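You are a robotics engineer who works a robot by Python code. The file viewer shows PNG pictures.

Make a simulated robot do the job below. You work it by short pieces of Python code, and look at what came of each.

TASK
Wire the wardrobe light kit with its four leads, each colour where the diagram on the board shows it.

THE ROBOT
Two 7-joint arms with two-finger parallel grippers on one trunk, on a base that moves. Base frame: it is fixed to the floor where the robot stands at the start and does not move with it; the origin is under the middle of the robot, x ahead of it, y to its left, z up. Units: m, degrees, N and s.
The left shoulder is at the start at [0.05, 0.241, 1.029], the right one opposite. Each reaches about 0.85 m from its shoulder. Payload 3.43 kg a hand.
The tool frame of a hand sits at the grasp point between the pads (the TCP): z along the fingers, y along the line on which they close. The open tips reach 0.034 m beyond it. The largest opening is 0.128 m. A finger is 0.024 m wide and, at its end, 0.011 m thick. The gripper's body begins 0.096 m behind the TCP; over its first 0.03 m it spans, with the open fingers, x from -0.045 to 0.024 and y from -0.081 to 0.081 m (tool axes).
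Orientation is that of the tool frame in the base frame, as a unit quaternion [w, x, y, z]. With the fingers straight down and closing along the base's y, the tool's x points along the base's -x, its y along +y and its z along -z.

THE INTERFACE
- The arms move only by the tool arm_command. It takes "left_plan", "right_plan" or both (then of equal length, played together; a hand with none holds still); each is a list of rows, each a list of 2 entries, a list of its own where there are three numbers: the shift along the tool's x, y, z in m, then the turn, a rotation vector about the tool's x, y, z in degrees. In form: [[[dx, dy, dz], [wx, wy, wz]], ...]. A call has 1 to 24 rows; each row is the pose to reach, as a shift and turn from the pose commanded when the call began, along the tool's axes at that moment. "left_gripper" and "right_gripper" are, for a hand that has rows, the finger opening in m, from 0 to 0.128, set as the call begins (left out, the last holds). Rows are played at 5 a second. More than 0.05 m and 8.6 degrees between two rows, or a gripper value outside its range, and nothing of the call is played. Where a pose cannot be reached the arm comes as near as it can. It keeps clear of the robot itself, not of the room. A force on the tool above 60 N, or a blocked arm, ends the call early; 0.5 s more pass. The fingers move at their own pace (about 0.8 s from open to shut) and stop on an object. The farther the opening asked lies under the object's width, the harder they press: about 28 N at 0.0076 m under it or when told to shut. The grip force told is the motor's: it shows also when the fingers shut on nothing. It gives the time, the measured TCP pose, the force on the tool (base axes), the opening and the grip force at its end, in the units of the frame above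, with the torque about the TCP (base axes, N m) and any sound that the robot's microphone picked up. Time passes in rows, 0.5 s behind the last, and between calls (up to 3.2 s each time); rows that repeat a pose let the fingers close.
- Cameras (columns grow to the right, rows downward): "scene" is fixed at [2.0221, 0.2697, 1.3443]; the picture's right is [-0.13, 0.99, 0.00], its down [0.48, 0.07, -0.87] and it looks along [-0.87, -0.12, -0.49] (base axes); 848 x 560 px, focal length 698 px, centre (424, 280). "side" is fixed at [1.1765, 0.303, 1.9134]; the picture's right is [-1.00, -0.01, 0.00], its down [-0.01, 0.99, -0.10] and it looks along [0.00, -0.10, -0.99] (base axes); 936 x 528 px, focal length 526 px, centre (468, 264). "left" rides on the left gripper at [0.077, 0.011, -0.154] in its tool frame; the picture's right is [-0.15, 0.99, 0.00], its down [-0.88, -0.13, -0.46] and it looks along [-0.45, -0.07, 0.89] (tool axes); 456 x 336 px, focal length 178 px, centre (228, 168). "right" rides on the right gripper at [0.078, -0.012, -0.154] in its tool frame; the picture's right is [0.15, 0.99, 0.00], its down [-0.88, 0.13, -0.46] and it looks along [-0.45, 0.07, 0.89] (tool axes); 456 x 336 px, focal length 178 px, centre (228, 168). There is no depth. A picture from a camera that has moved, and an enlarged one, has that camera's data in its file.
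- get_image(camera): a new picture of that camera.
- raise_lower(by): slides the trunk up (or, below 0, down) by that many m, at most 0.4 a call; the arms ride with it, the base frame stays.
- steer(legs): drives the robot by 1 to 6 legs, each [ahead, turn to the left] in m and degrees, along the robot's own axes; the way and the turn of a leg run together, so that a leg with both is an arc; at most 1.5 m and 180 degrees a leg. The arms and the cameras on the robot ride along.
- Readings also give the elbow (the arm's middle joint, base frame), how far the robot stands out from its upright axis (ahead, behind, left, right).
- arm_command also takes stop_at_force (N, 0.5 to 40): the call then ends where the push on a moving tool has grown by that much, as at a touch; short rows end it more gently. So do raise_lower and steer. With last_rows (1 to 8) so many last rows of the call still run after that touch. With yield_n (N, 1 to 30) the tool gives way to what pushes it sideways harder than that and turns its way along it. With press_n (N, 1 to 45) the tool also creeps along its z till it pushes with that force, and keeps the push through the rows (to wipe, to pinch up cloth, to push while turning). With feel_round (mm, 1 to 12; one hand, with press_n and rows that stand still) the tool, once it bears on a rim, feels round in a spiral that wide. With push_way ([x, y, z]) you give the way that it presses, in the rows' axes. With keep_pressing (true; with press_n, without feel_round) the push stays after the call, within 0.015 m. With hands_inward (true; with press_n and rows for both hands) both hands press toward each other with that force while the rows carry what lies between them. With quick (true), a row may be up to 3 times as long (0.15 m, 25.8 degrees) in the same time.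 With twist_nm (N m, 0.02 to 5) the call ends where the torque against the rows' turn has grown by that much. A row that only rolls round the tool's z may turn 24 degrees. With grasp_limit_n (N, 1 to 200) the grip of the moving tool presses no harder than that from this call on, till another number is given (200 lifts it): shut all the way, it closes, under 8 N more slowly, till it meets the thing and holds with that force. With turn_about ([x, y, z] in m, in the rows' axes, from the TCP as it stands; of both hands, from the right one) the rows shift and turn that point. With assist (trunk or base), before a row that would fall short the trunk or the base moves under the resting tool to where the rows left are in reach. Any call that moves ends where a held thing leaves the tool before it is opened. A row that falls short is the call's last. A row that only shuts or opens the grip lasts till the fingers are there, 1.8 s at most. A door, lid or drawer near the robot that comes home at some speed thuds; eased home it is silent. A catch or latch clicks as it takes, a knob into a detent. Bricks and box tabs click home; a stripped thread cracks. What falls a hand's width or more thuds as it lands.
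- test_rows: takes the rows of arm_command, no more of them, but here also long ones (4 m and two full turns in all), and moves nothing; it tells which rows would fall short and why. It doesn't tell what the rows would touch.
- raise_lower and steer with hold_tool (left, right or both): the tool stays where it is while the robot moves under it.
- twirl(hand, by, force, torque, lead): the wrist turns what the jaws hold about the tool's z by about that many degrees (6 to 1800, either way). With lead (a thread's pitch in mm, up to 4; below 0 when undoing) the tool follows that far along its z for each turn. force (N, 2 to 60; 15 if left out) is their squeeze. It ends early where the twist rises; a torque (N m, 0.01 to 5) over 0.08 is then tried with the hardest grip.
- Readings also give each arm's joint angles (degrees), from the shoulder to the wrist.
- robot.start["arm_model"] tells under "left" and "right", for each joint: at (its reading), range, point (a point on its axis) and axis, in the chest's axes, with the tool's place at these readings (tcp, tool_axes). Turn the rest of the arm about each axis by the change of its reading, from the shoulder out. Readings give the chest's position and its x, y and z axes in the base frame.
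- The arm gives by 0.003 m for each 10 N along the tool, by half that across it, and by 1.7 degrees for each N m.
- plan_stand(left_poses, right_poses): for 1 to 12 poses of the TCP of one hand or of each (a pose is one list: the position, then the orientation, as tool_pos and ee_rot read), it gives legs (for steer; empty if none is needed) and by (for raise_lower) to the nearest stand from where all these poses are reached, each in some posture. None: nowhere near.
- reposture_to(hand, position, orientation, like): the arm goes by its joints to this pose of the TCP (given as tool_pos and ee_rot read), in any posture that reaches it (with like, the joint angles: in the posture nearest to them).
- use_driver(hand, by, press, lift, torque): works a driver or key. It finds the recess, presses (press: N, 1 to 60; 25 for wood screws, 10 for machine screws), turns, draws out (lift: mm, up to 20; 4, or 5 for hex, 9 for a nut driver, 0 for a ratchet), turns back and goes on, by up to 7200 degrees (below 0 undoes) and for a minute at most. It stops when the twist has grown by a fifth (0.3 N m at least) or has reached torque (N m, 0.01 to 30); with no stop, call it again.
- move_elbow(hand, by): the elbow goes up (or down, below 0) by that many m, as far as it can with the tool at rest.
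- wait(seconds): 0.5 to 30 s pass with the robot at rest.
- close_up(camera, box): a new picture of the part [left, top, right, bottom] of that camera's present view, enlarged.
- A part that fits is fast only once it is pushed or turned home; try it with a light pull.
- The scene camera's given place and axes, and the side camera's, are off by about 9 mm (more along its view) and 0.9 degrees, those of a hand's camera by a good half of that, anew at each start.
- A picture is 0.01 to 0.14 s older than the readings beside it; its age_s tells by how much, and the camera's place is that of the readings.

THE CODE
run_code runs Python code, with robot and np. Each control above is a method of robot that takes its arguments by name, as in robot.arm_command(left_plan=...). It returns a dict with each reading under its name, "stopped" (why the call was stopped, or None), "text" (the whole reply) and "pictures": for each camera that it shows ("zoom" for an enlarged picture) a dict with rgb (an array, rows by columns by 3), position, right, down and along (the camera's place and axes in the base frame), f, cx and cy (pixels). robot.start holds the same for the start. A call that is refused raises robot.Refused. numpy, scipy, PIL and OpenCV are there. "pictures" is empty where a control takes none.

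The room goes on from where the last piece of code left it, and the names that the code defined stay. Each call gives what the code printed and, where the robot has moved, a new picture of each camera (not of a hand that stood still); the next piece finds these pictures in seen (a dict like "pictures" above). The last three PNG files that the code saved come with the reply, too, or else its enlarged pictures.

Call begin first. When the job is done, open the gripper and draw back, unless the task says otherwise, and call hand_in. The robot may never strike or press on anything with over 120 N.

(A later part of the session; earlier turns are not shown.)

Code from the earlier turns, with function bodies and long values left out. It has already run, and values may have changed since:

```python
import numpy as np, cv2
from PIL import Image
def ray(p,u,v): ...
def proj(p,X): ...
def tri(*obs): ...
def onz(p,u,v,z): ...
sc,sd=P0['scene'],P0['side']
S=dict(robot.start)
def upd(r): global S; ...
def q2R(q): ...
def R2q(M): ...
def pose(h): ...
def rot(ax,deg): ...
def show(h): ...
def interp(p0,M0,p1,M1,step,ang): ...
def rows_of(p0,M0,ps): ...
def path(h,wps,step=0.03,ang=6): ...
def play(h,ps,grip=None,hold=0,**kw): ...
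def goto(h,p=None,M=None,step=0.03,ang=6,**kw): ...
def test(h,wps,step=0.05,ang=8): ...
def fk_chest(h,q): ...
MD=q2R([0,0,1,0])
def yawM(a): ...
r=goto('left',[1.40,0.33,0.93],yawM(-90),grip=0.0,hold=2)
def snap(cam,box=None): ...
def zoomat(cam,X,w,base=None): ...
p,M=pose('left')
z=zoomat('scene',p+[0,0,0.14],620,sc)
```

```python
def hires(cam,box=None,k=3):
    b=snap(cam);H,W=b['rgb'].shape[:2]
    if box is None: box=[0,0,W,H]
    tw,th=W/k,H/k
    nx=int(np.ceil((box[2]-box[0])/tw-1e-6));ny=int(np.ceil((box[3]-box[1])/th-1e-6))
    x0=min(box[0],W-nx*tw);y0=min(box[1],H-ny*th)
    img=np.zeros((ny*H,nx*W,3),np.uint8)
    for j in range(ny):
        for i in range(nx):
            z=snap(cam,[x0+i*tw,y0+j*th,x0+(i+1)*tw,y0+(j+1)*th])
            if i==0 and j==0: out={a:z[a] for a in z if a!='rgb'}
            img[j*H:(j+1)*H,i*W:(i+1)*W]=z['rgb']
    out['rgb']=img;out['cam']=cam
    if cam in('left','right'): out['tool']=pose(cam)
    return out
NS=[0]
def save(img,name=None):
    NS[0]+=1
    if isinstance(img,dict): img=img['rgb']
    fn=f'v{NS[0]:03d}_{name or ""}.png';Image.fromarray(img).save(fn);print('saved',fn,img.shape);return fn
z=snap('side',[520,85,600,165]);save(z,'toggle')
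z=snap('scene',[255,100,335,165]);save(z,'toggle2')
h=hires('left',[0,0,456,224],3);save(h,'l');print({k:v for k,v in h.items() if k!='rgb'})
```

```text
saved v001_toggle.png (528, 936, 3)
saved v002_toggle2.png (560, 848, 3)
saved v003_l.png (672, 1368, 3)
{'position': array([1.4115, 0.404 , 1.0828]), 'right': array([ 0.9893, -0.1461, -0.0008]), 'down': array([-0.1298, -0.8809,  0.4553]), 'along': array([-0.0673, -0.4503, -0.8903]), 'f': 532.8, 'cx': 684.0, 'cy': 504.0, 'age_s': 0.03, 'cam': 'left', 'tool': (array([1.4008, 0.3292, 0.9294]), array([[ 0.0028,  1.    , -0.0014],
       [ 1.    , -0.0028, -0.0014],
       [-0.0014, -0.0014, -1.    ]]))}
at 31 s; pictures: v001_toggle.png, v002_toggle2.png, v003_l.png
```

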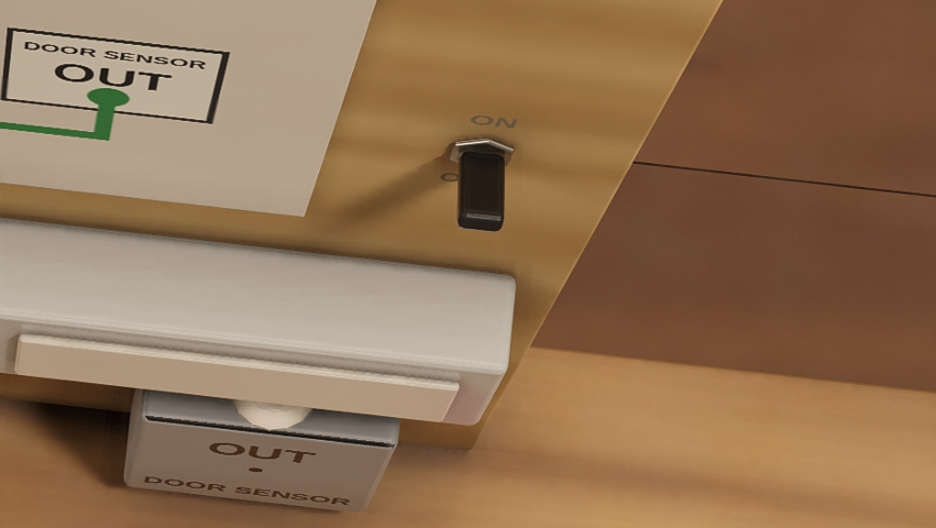

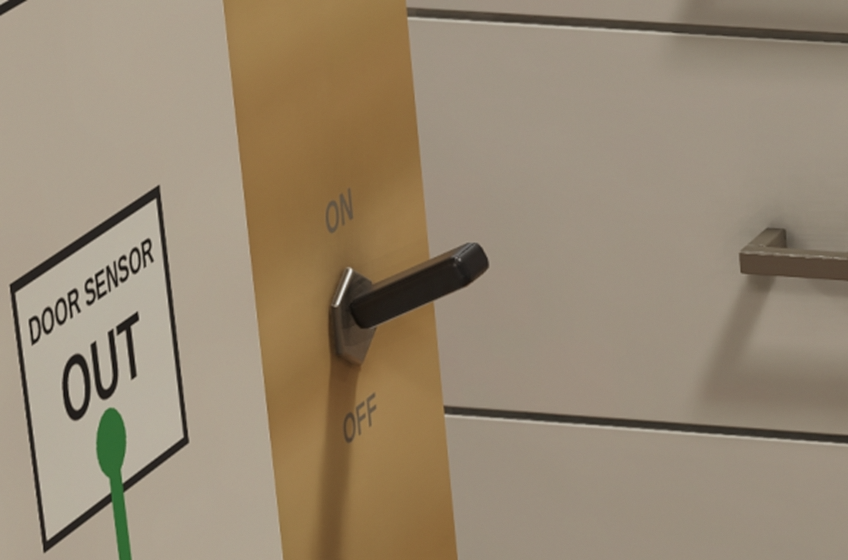

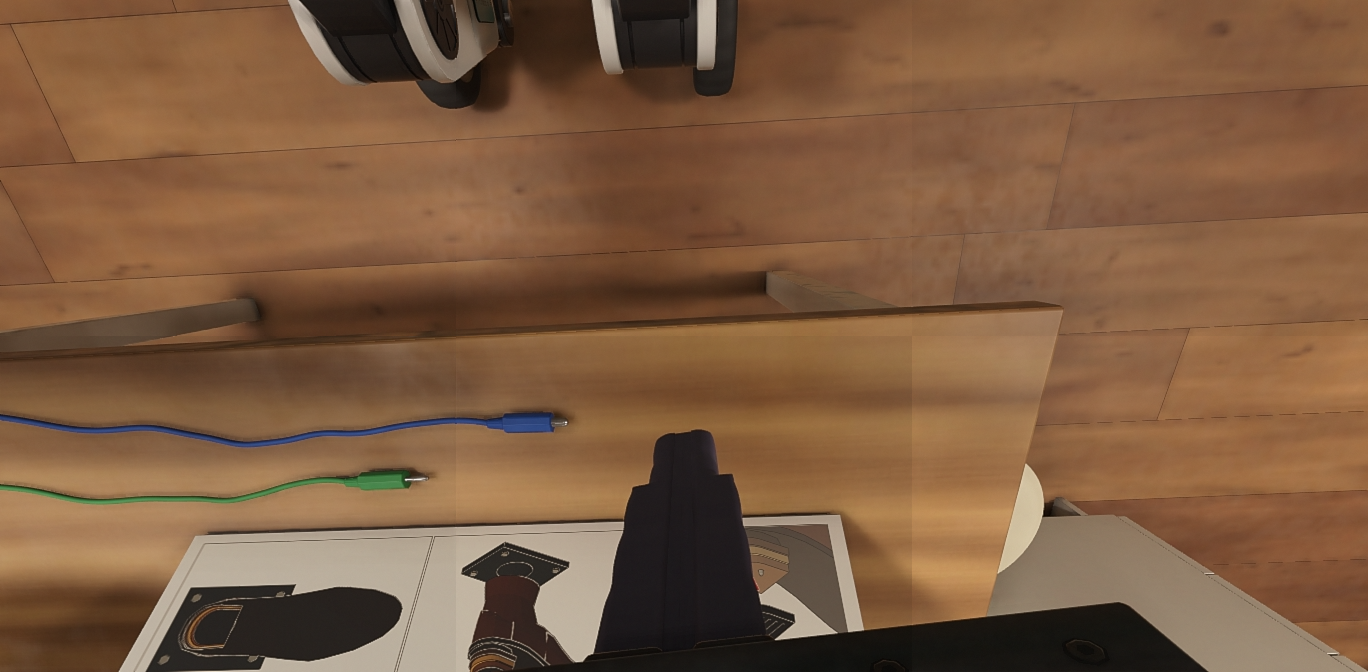

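```python
print('leg feet',onz(h,768,272,0),onz(h,768,295,0),onz(h,258,300,0),onz(h,258,321,0))
print('knees z=.4',onz(h,610,74,0.4),onz(h,715,68,0.4),onz(h,345,84,0.4),'wheel',onz(h,735,80,0.1))
print('table corner',onz(h,1062,308,0.778),onz(h,0,358,0.778))
r=goto('left',[1.43,0.31,1.2],yawM(-96),grip=0.10);show('left')
r=upd(robot.steer(legs=[[0.11,0]]));print(r['text'])
```

```text
leg feet [1.5559 0.3147 0.    ] [1.5529 0.2746 0.    ] [0.5886 0.4079 0.    ] [0.5692 0.372  0.    ]
knees z=.4 [1.3572 0.5565 0.4   ] [1.4637 0.5457 0.4   ] [1.0865 0.5883 0.4   ] wheel [1.514  0.5897 0.1   ]
table corner [1.608  0.3378 0.778 ] [1.0202 0.3976 0.778 ]
left t 33.8 p [1.4305 0.3105 1.1994] x [0.1002 0.995  0.0013] z [-0.0013  0.0015 -1.    ] F [0.7, 0.1, 0.7] w 0.0999 gf 0.1 stop None
   q [121.4, 44.2, -85.1, 109.4, -58.8, 106.6, -108.6] elbow [1.7015, 0.391, 1.3399]
t: 35.3
left_tool_pos: [1.417, 0.1992, 1.2006]
left_ee_rot: [0.0, 0.742, 0.671, 0.001]
left_contact_force: [1.0, -0.4, -0.8]
left_torque: [0.0, 0.0, -0.03]
left_grip_width: 0.0999
left_finger_force: 0.1
left_joint angles: [121.4, 44.1, -85.1, 109.4, -58.9, 106.6, -108.5]
left_elbow: [1.6898, 0.2781, 1.3395]
right_tool_pos: [1.0903, 0.2552, 1.1701]
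right_ee_rot: [0.0, 0.745, 0.667, 0.0]
right_contact_force: [0.5, 0.4, -1.1]
right_torque: [0.02, -0.01, 0.03]
right_grip_width: 0.128
right_finger_force: 0.1
right_joint angles: [100.1, 37.8, -62.9, 115.7, -66.5, 115.4, -94.8]
right_elbow: [0.8338, 0.3273, 1.27]
trunk travel left (down, up): [-0.388, 0.013]
robot x, y, heading: [1.2808, 0.5793, -96.5]
stands out: [0.406, 0.28, 0.503, 0.486]
chest position: [1.2777, 0.5775, 1.2169]
chest axes: [[-0.1108, -0.9938, -0.0007], [0.9938, -0.1108, 0.0], [-0.0001, -0.0007, 1.0]]
at 35 s; pictures: scene, right, left, side
```

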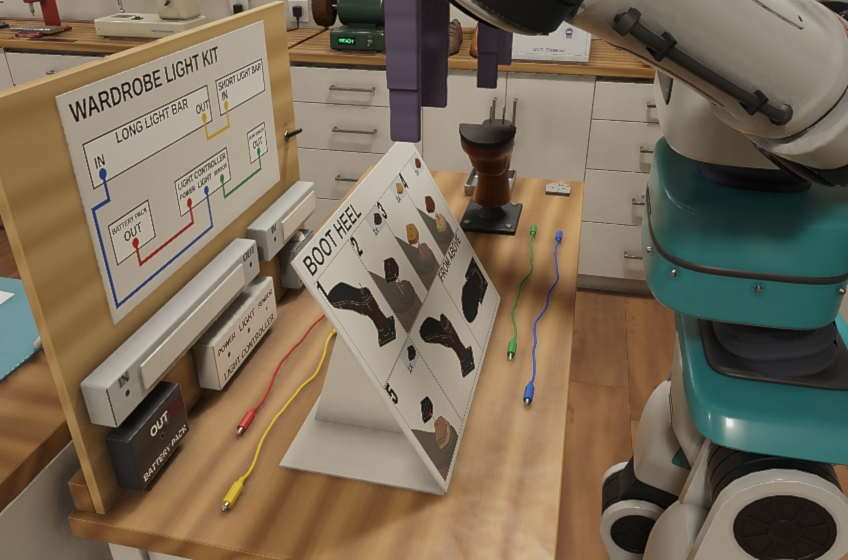

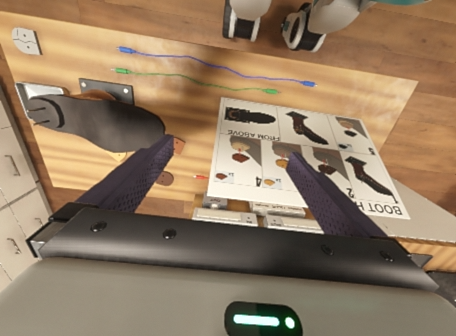

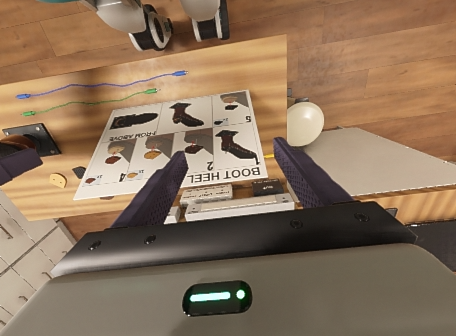

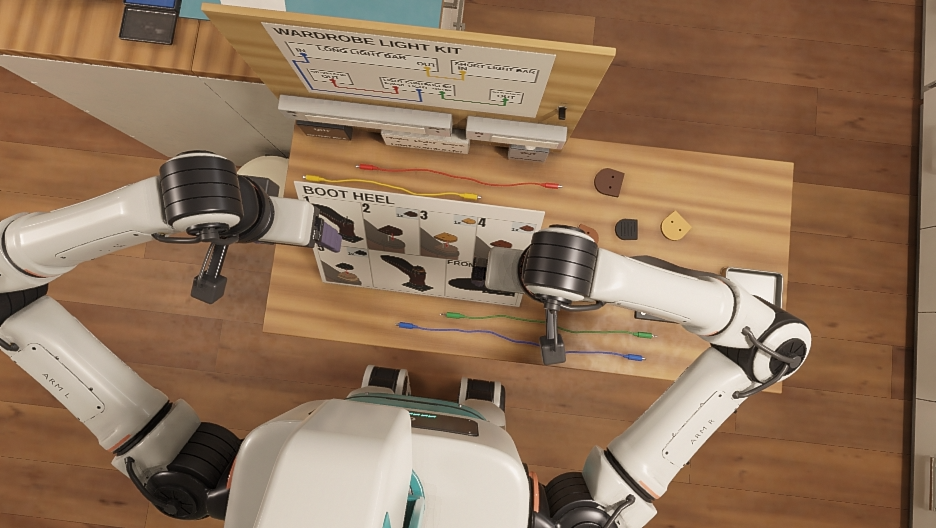

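```python
PHI=-5.8
RT=rot([0,0,1],PHI);O=np.array([1.27,-0.069,0])
def W(s,d,z): return O+RT@np.array([s,d,z],float)
def T(X): return RT.T@(np.array(X,float)-O)
def ori(yaw=0,tilt=0,roll=0):
    # yaw: left of "facing the board"; tilt: fingers swing forward (away from camera side); roll about the facing direction
    return rot([0,0,1],PHI-90+yaw)@rot([1,0,0],roll)@rot([0,1,0],-tilt)@MD
VIEWS=[]
def view(h):
    v=hires(h,[0,0,456,224],3);v['w']=S[h+'_grip_width'];VIEWS.append(v);return v
view('left');view('right')
plan=[((0.15,0.2,1.12),(0,15,0)),((0.15,0.09,1.11),(0,20,0)),((0.22,0.12,1.11),(50,0,0)),((0.25,0.10,1.11),(90,0,0)),((0.1,0.2,1.12),(30,10,15)),((0.03,0.10,1.11),(-20,20,0)),((0.1,0.2,1.12),(-50,15,0)),((0.2,0.2,1.15),(0,0,0))]
for pp,oo in plan:
    t=test('left',[(W(*pp),ori(*oo))])
    if 'every row' not in t['text']: continue
    goto('left',W(*pp),ori(*oo),grip=0.128,hold=2);show('left');view('left')
save(VIEWS[3]);save(VIEWS[5])
```

```text
every row is in reach
left t 36.7 p [1.4398 0.1144 1.1219] x [ 0.1023  0.9603 -0.2596] z [-0.0235 -0.2585 -0.9657] F [0.3, 0.4, -0.4] w 0.1281 gf 0.1 stop None
   q [113.1, 51.5, -91.4, 115.8, -83.4, 92.6, -115.2] elbow [1.7222, 0.2866, 1.2967]
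every row is in reach
left t 38.3 p [1.4276 0.0048 1.1076] x [ 0.0981  0.9342 -0.343 ] z [-0.0374 -0.341  -0.9393] F [-0.2, 0.4, -0.3] w 0.1281 gf 0.0 stop None
   q [107.2, 43.1, -92.6, 96.1, -92.6, 85.8, -126.4] elbow [1.6851, 0.2522, 1.2843]
every row is in reach
left t 40.7 p [1.5006 0.0299 1.1096] x [-0.7049  0.7093  0.0034] z [-0.0003  0.0045 -1.    ] F [-0.2, -0.1, 0.2] w 0.1281 gf 0.2 stop None
   q [108.1, 44.5, -94.0, 81.0, -78.3, 100.6, -91.6] elbow [1.6875, 0.2572, 1.2878]
every row is in reach
left t 42.5 p [1.5296 0.0053 1.11  ] x [-0.9946  0.1038 -0.0023] z [ 0.0017 -0.0061 -1.    ] F [0.1, -0.2, 0.3] w 0.1281 gf 0.1 stop None
   q [109.0, 44.1, -97.0, 73.8, -78.9, 99.6, -59.8] elbow [1.6883, 0.2551, 1.292]
every row is in reach
left t 45.2 p [1.3895 0.1186 1.1215] x [-0.3577  0.919  -0.166 ] z [ 0.3042 -0.0533 -0.9511] F [-0.1, 0.1, -0.3] w 0.1281 gf 0.1 stop None
   q [120.3, 25.3, -105.4, 96.4, -71.4, 101.9, -85.1] elbow [1.5989, 0.2397, 1.3571]
every row is in reach
left t 47.5 p [1.31   0.027  1.1112] x [ 0.4069  0.8459 -0.3447] z [-0.152  -0.3094 -0.9387] F [0.5, 0.4, -0.6] w 0.1281 gf 0.0 stop None
   q [111.2, 29.7, -97.5, 93.0, -85.4, 77.4, -135.5] elbow [1.6206, 0.2232, 1.3145]
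every row is in reach
left t 49.4 p [1.3907 0.1217 1.1199] x [ 0.7999  0.5419 -0.2577] z [-0.2123 -0.1461 -0.9662] F [-1.1, -0.3, -0.7] w 0.1281 gf 0.0 stop None
   q [112.2, 49.3, -92.3, 111.7, -74.7, 83.7, -166.2] elbow [1.7113, 0.2774, 1.2983]
every row is in reach
left t 51.7 p [1.4884 0.1095 1.1491] x [0.0918 0.9958 0.0015] z [ 0.0015  0.0013 -1.    ] F [-0.4, 0.3, 0.5] w 0.1281 gf 0.1 stop None
   q [120.6, 50.7, -99.8, 99.0, -68.6, 100.9, -130.3] elbow [1.718, 0.2915, 1.3221]
saved v004_.png (672, 1368, 3)
saved v005_.png (672, 1368, 3)
at 52 s; pictures: scene, left, side, v004_.png, v005_.png
```

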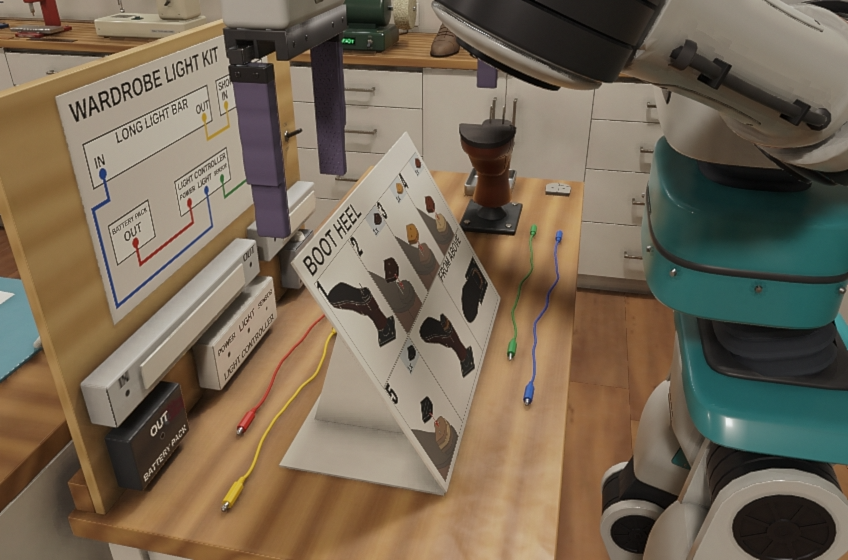

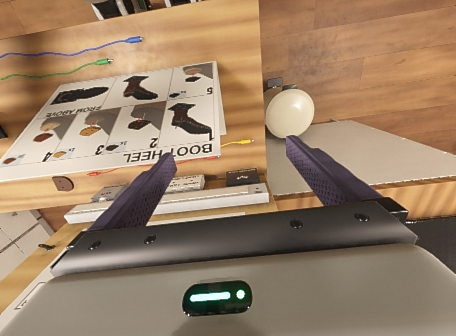

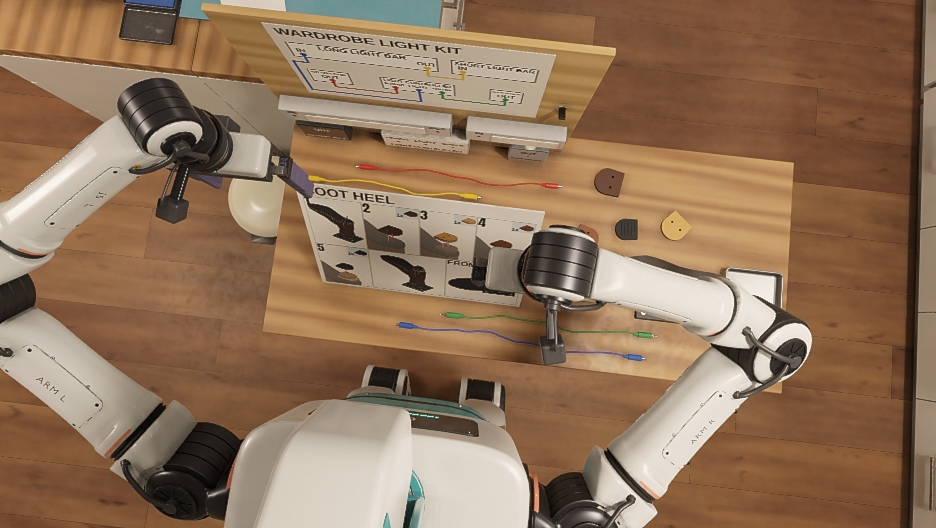

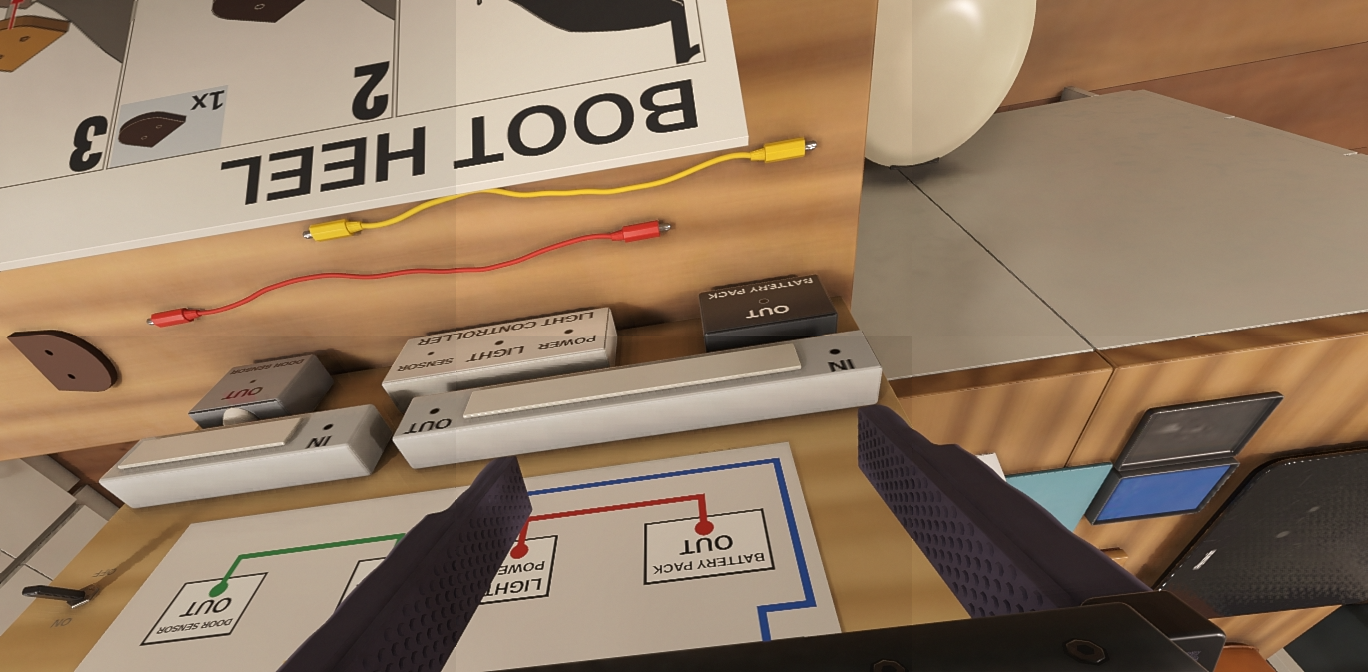

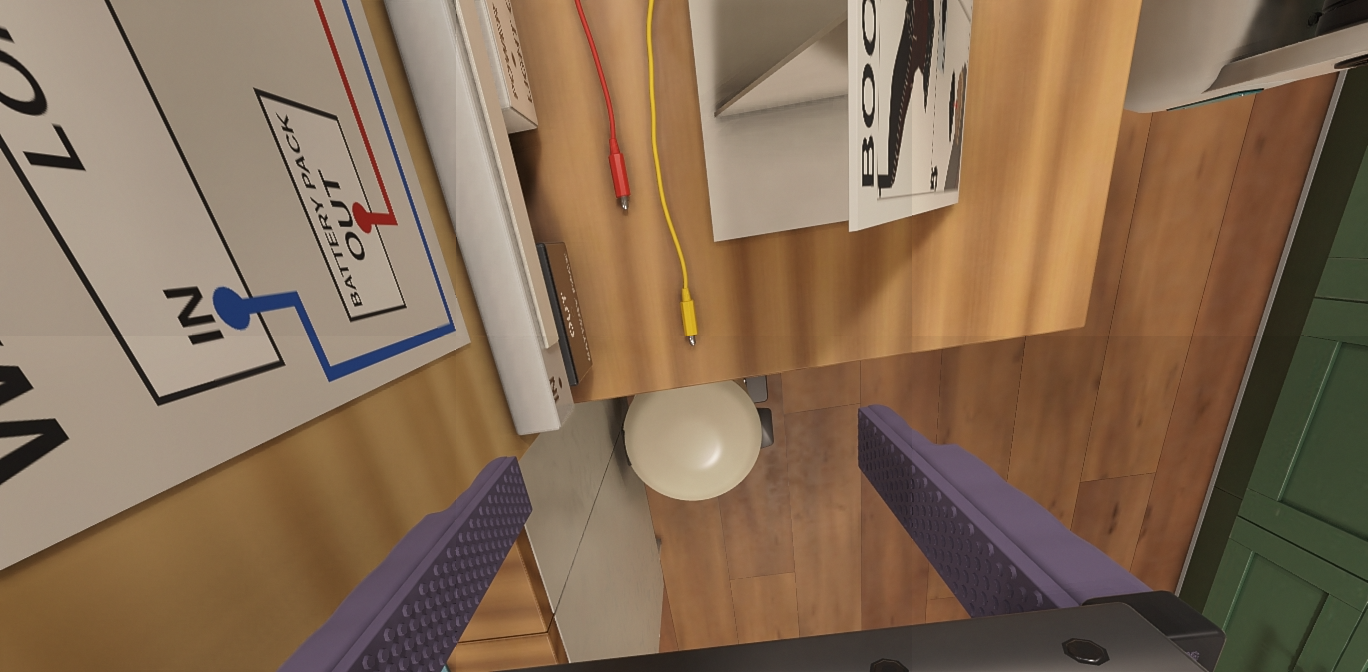

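```python
goto('left',W(0.33,0.25,1.15),ori(0,0,0))
plan=[((-0.15,0.2,1.12),(0,15,0)),((-0.15,0.09,1.11),(0,20,0)),((-0.22,0.12,1.11),(-50,0,0)),((-0.28,0.10,1.11),(-90,0,0)),((-0.1,0.2,1.12),(-30,10,-15)),((-0.03,0.10,1.11),(20,20,0)),((-0.1,0.2,1.12),(50,15,0)),((-0.2,0.2,1.15),(0,0,0))]
for pp,oo in plan:
    t=test('right',[(W(*pp),ori(*oo))])
    if 'every row' not in t['text']: continue
    goto('right',W(*pp),ori(*oo),grip=0.128,hold=2);show('right');view('right')
print(len(VIEWS))
save(VIEWS[11]);save(VIEWS[13]);save(VIEWS[15])
```

```text
every row is in reach
right t 54.7 p [1.1413 0.1446 1.1217] x [ 0.0981  0.9608 -0.2594] z [-0.0229 -0.2584 -0.9658] F [0.9, -0.3, -0.2] w 0.128 gf 0.0 stop None
   q [107.4, 29.9, -85.1, 108.3, -86.1, 94.9, -101.9] elbow [0.8683, 0.3052, 1.2988]
every row is in reach
right t 56.0 p [1.1285 0.036  1.1084] x [ 0.0955  0.934  -0.3443] z [-0.0356 -0.3425 -0.9389] F [0.0, 0.0, -0.2] w 0.128 gf 0.1 stop None
   q [103.7, 24.5, -88.2, 88.7, -95.6, 88.9, -116.3] elbow [0.8916, 0.2863, 1.2864]
every row is in reach
right t 58.3 p [1.065  0.0729 1.1106] x [0.8261 0.5635 0.0037] z [ 0.0001  0.0063 -1.    ] F [-0.1, 0.0, 0.2] w 0.128 gf 0.1 stop None
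   q [103.8, 28.3, -87.7, 77.3, -79.6, 101.4, -80.2] elbow [0.8777, 0.2971, 1.2865]
every row is in reach
right t 60.1 p [1.0007 0.0569 1.1101] x [ 0.9946 -0.1038 -0.002 ] z [-0.002   0.0001 -1.    ] F [-0.4, 0.1, 0.3] w 0.128 gf 0.1 stop None
   q [104.3, 33.4, -89.5, 73.2, -80.9, 101.5, -49.6] elbow [0.8526, 0.3113, 1.2821]
every row is in reach
right t 62.8 p [1.1913 0.1417 1.1202] x [ 0.5356  0.8274 -0.169 ] z [-0.3094  0.0061 -0.9509] F [-0.2, -0.6, -0.9] w 0.128 gf 0.1 stop None
   q [117.0, 4.6, -101.2, 80.7, -69.0, 103.0, -80.1] elbow [0.9959, 0.2793, 1.3541]
every row is in reach
right t 65.1 p [1.2495 0.0338 1.1097] x [-0.229   0.9101 -0.3452] z [ 0.0836 -0.335  -0.9385] F [-0.7, -0.1, 0.0] w 0.128 gf 0.1 stop None
   q [110.0, 9.0, -96.3, 78.8, -85.5, 77.7, -130.1] elbow [0.9738, 0.2672, 1.3214]
every row is in reach
right t 66.9 p [1.1905 0.1399 1.1212] x [-0.6735  0.6917 -0.2607] z [ 0.1852 -0.1836 -0.9654] F [-0.2, 0.0, 0.6] w 0.128 gf 0.1 stop None
   q [109.8, 28.6, -89.3, 103.5, -77.0, 81.9, -154.5] elbow [0.8753, 0.3059, 1.3129]
every row is in reach
right t 69.1 p [1.0908 0.1524 1.1506] x [ 0.1073  0.9942 -0.0031] z [-0.0058 -0.0025 -1.    ] F [1.1, 0.2, -1.0] w 0.128 gf 0.1 stop None
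   q [117.2, 33.0, -95.1, 95.3, -66.7, 97.8, -117.4] elbow [0.8549, 0.3319, 1.3383]
18
saved v006_.png (672, 1368, 3)
saved v007_.png (672, 1368, 3)
saved v008_.png (672, 1368, 3)
at 69 s; pictures: scene, right, left, side, v006_.png, v007_.png, v008_.png
```

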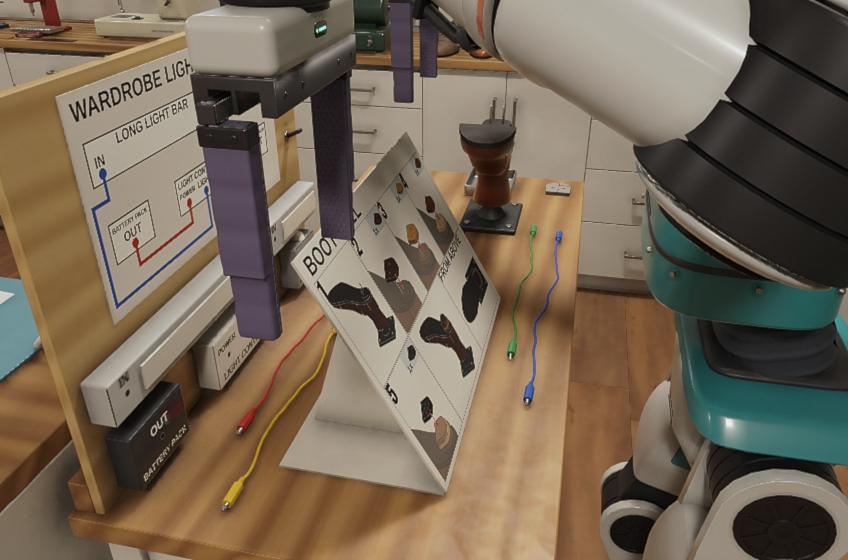

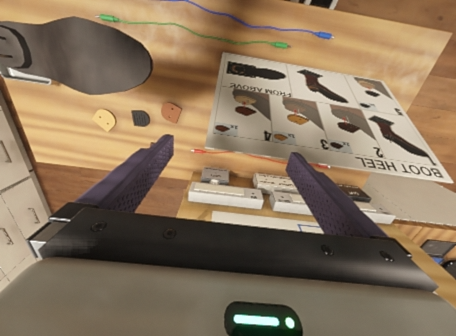

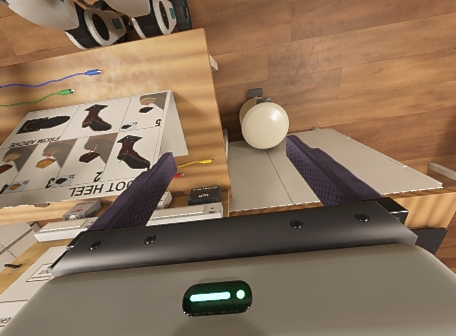

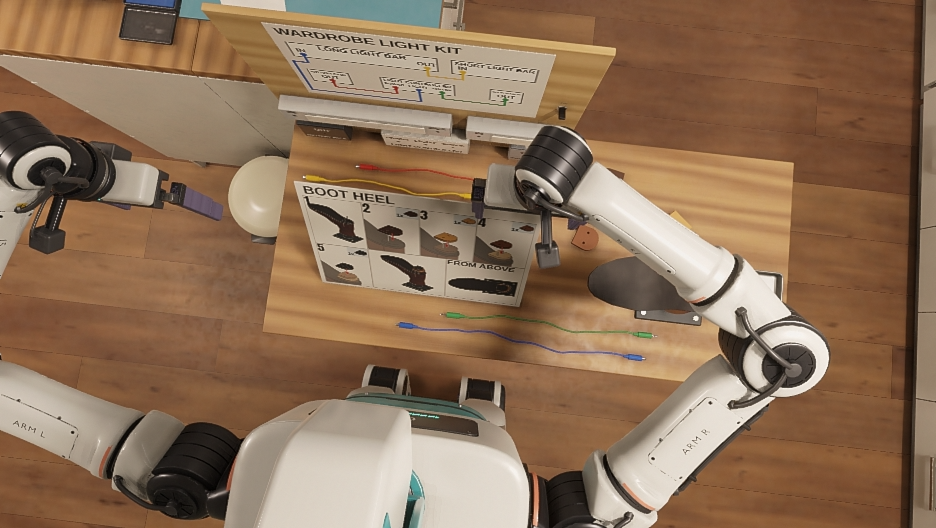

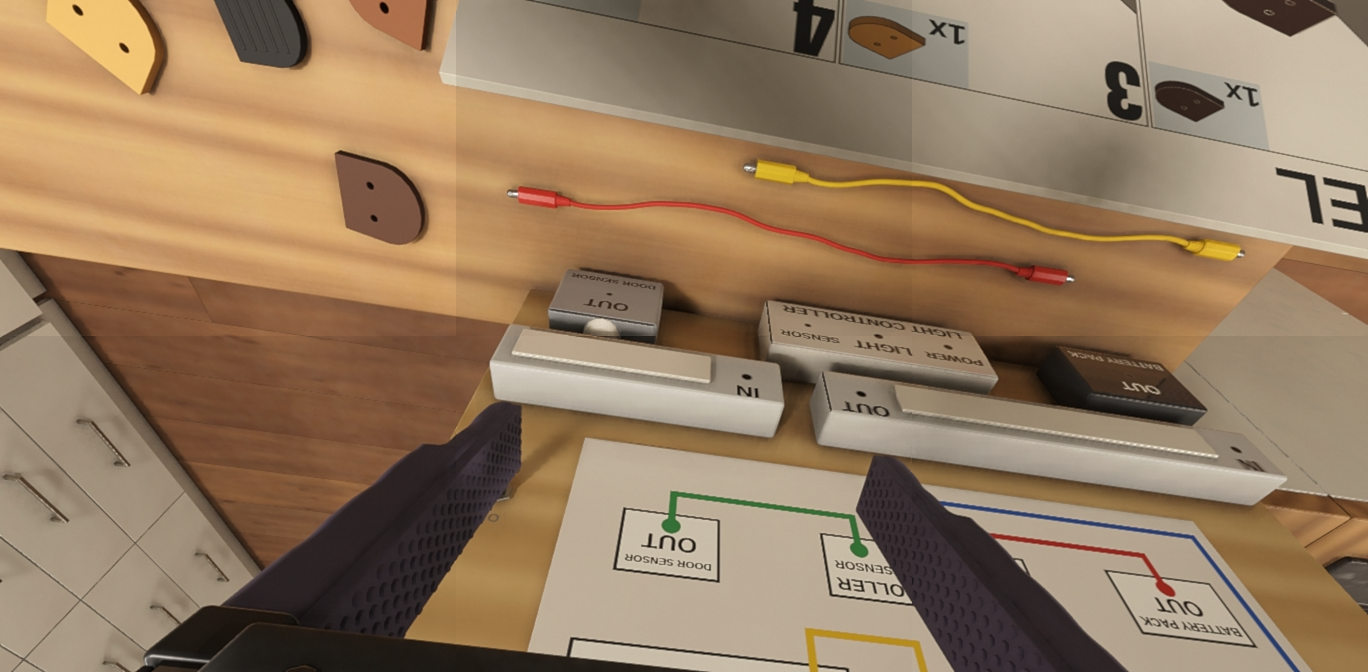

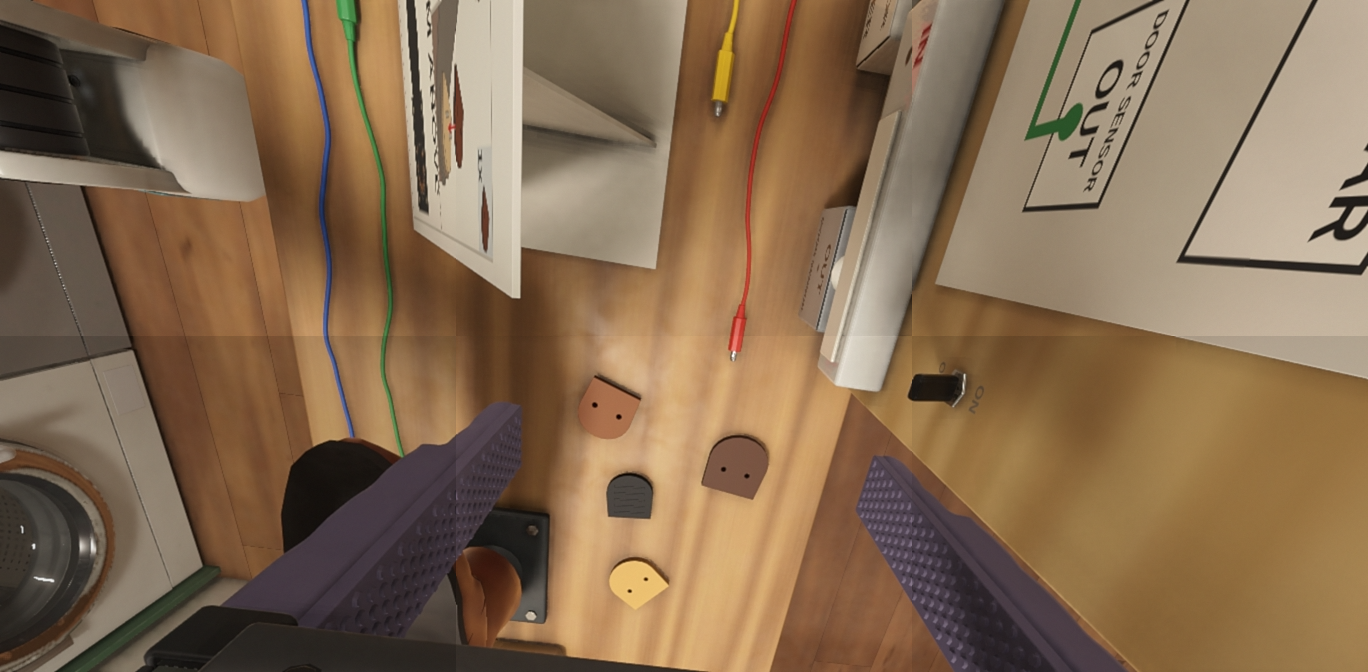

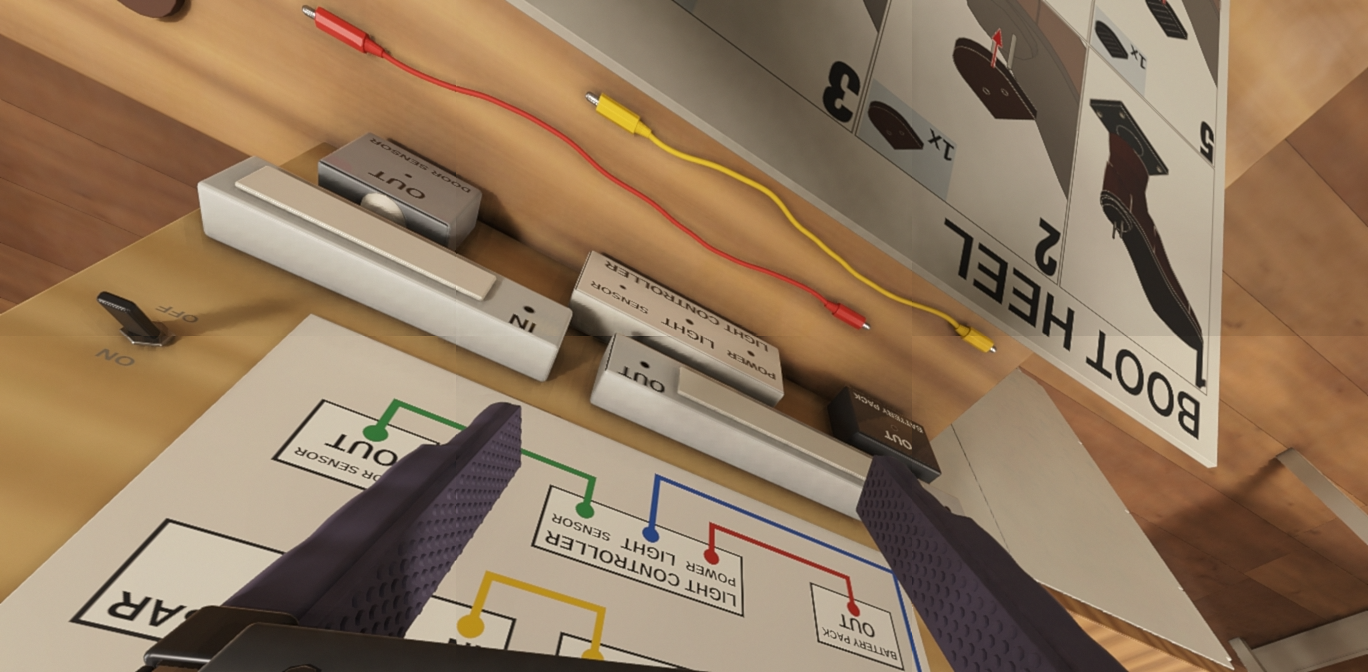

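```python
v3,v5,v11,v13,v15=[VIEWS[i] for i in (3,5,11,13,15)]
def tt(name,*obs):
    X,e=tri(*obs);print(name,'T',T(X),'err',e);return X
cA=tt('card top L',(v3,748,141),(v5,850,231),(v15,1215,466))
cB=tt('card top R',(v11,441,80),(v13,514,297))
cC=tt('card bot L',(v5,958,201),(h,840,515))
cD=tt('card bot R',(v13,414,230),(h,197,536))
dA=tt('diag bot L',(v3,791,443),(v5,470,342))
dB=tt('diag bot R',(v3,191,523),(v11,586,438),(v13,937,284),(v15,310,314))
tt('green dot',(v3,218,587),(v11,671,525),(v13,1070,123),(v15,376,433))
tt('red dot',(v3,704,527),(v5,362,217),(v11,1166,588),(v15,854,608))
tt('short IN',(v3,328,427),(v11,746,377),(v15,529,309))
tt('long OUT',(v3,434,411),(v11,861,394),(v15,644,365))
tt('light',(v3,498,343),(v11,878,336),(v15,690,322))
FIX={'scene':hires('scene',[0,0,636,560],2),'side':hires('side',[234,0,702,352],3)}
```

```text
card top L T [0.1819 0.1739 1.0484] err [0.0018 0.0028 0.0045]
card top R T [-0.2372  0.1773  1.0364] err [0.0014 0.0014]
card bot L T [0.1834 0.3231 0.7896] err [0.0005 0.0005]
card bot R T [-0.2327  0.3246  0.785 ] err [0.0019 0.0019]
diag bot L T [ 0.2072 -0.0062  0.979 ] err [0.0009 0.0009]
diag bot R T [-0.2102 -0.0191  0.9619] err [0.0007 0.0024 0.0046 0.0031]
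green dot T [-0.1493 -0.0179  1.0273] err [0.002  0.0016 0.0046 0.0019]
red dot T [ 0.1494 -0.0087  1.0334] err [0.0012 0.0005 0.0004 0.001 ]
short IN T [-0.1087  0.0143  0.9136] err [0.0031 0.0015 0.0018]
long OUT T [-0.0282  0.0159  0.9163] err [0.0027 0.0017 0.0013]
light T [0.0013 0.0165 0.8326] err [0.0042 0.0024 0.0018]
at 69 s; pictures: 203_zoom.png, 204_zoom.png, 205_zoom.png
```

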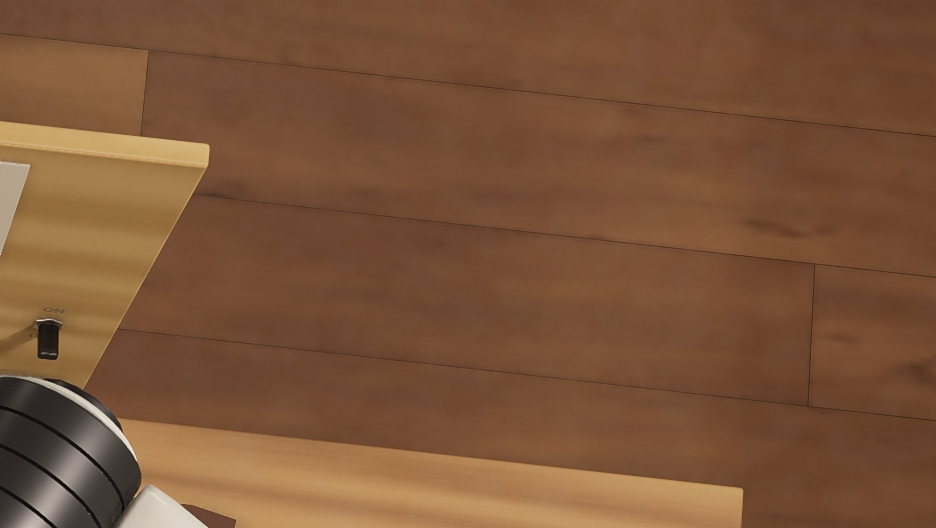

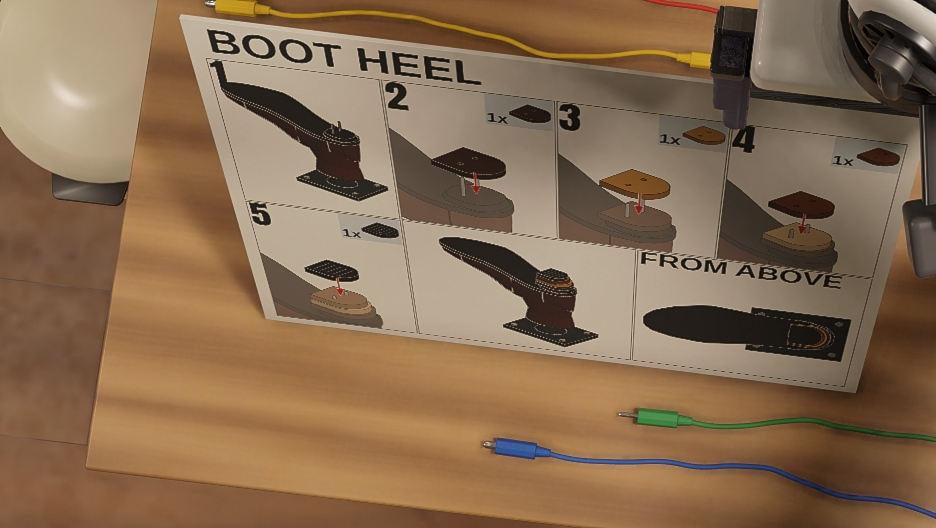

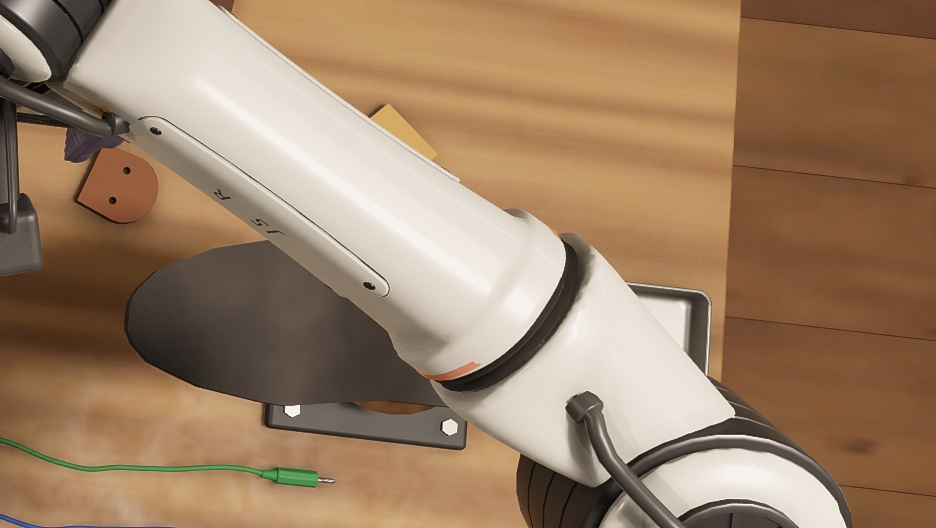

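```python
goto('right',W(-0.42,0.33,1.15),ori(0,0,0));goto('left',W(0.30,0.47,1.13),ori(0,0,0));show('left');show('right')
FIX={'scene':hires('scene',[0,0,636,560],2),'side':hires('side',[234,0,702,352],3)}
ALL=VIEWS+[FIX['scene'],FIX['side']]
def projN(p,X):
    d=X-np.array(p['position']);z=d@np.array(p['along'])
    return np.stack([p['cx']+p['f']*(d@np.array(p['right']))/z,p['cy']+p['f']*(d@np.array(p['down']))/z],-1),z
def rect(p,o,e1,e2,w,hh,res=0.0005,gray=True):
    i,j=np.meshgrid(np.arange(int(w/res)),np.arange(int(hh/res)))
    X=o+i[...,None]*res*e1+j[...,None]*res*e2
    uv,z=projN(p,X);uv[z<0.02]=-100
    im=p['rgb']
    if gray: im=cv2.cvtColor(im,cv2.COLOR_RGB2GRAY)
    return cv2.remap(im,(uv[...,0]-0.5).astype('f4'),(uv[...,1]-0.5).astype('f4'),cv2.INTER_LINEAR)
eS=-RT[:,0];eZ=np.array([0,0,-1.]);eC=W(0,0.324,0.787)-W(0,0.176,1.042);eC/=np.linalg.norm(eC)
PL={'card':(W(0.2,0.176,1.042)-0.015*eC,eS,eC,0.455,0.325),'diag':(W(0.23,-0.015,1.2),eS,eZ,0.46,0.25),'sock':(W(0.3,0.016,0.95),eS,eZ,0.61,0.17)}
ims=[rect(FIX['side'],*PL['card']),rect(FIX['scene'],*PL['diag']),rect(VIEWS[3],*PL['sock']),rect(VIEWS[11],*PL['sock'])]
Wm=max(i.shape[1] for i in ims)
save(np.vstack([np.pad(i,((0,0),(0,Wm-i.shape[1]))) for i in ims]))
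```

```text
left t 73.4 p [1.6183 0.2698 1.1387] x [ 0.1017  0.9948 -0.003 ] z [-0.003  -0.0027 -1.    ] F [0.3, -0.4, 0.1] w 0.1281 gf 0.0 stop None
   q [126.3, 89.5, -91.7, 129.8, -66.0, 115.5, -133.8] elbow [1.8191, 0.4468, 1.2347]
right t 73.4 p [0.8863 0.2998 1.1481] x [0.0974 0.9952 0.0016] z [ 0.0043  0.0012 -1.    ] F [0.4, 0.6, 0.3] w 0.128 gf 0.0 stop None
   q [122.5, 79.6, -92.2, 120.8, -68.4, 112.1, -135.3] elbow [0.7246, 0.5265, 1.2624]
saved v009_.png (1830, 1220)
at 73 s; pictures: scene, right, left, side, v009_.png
```

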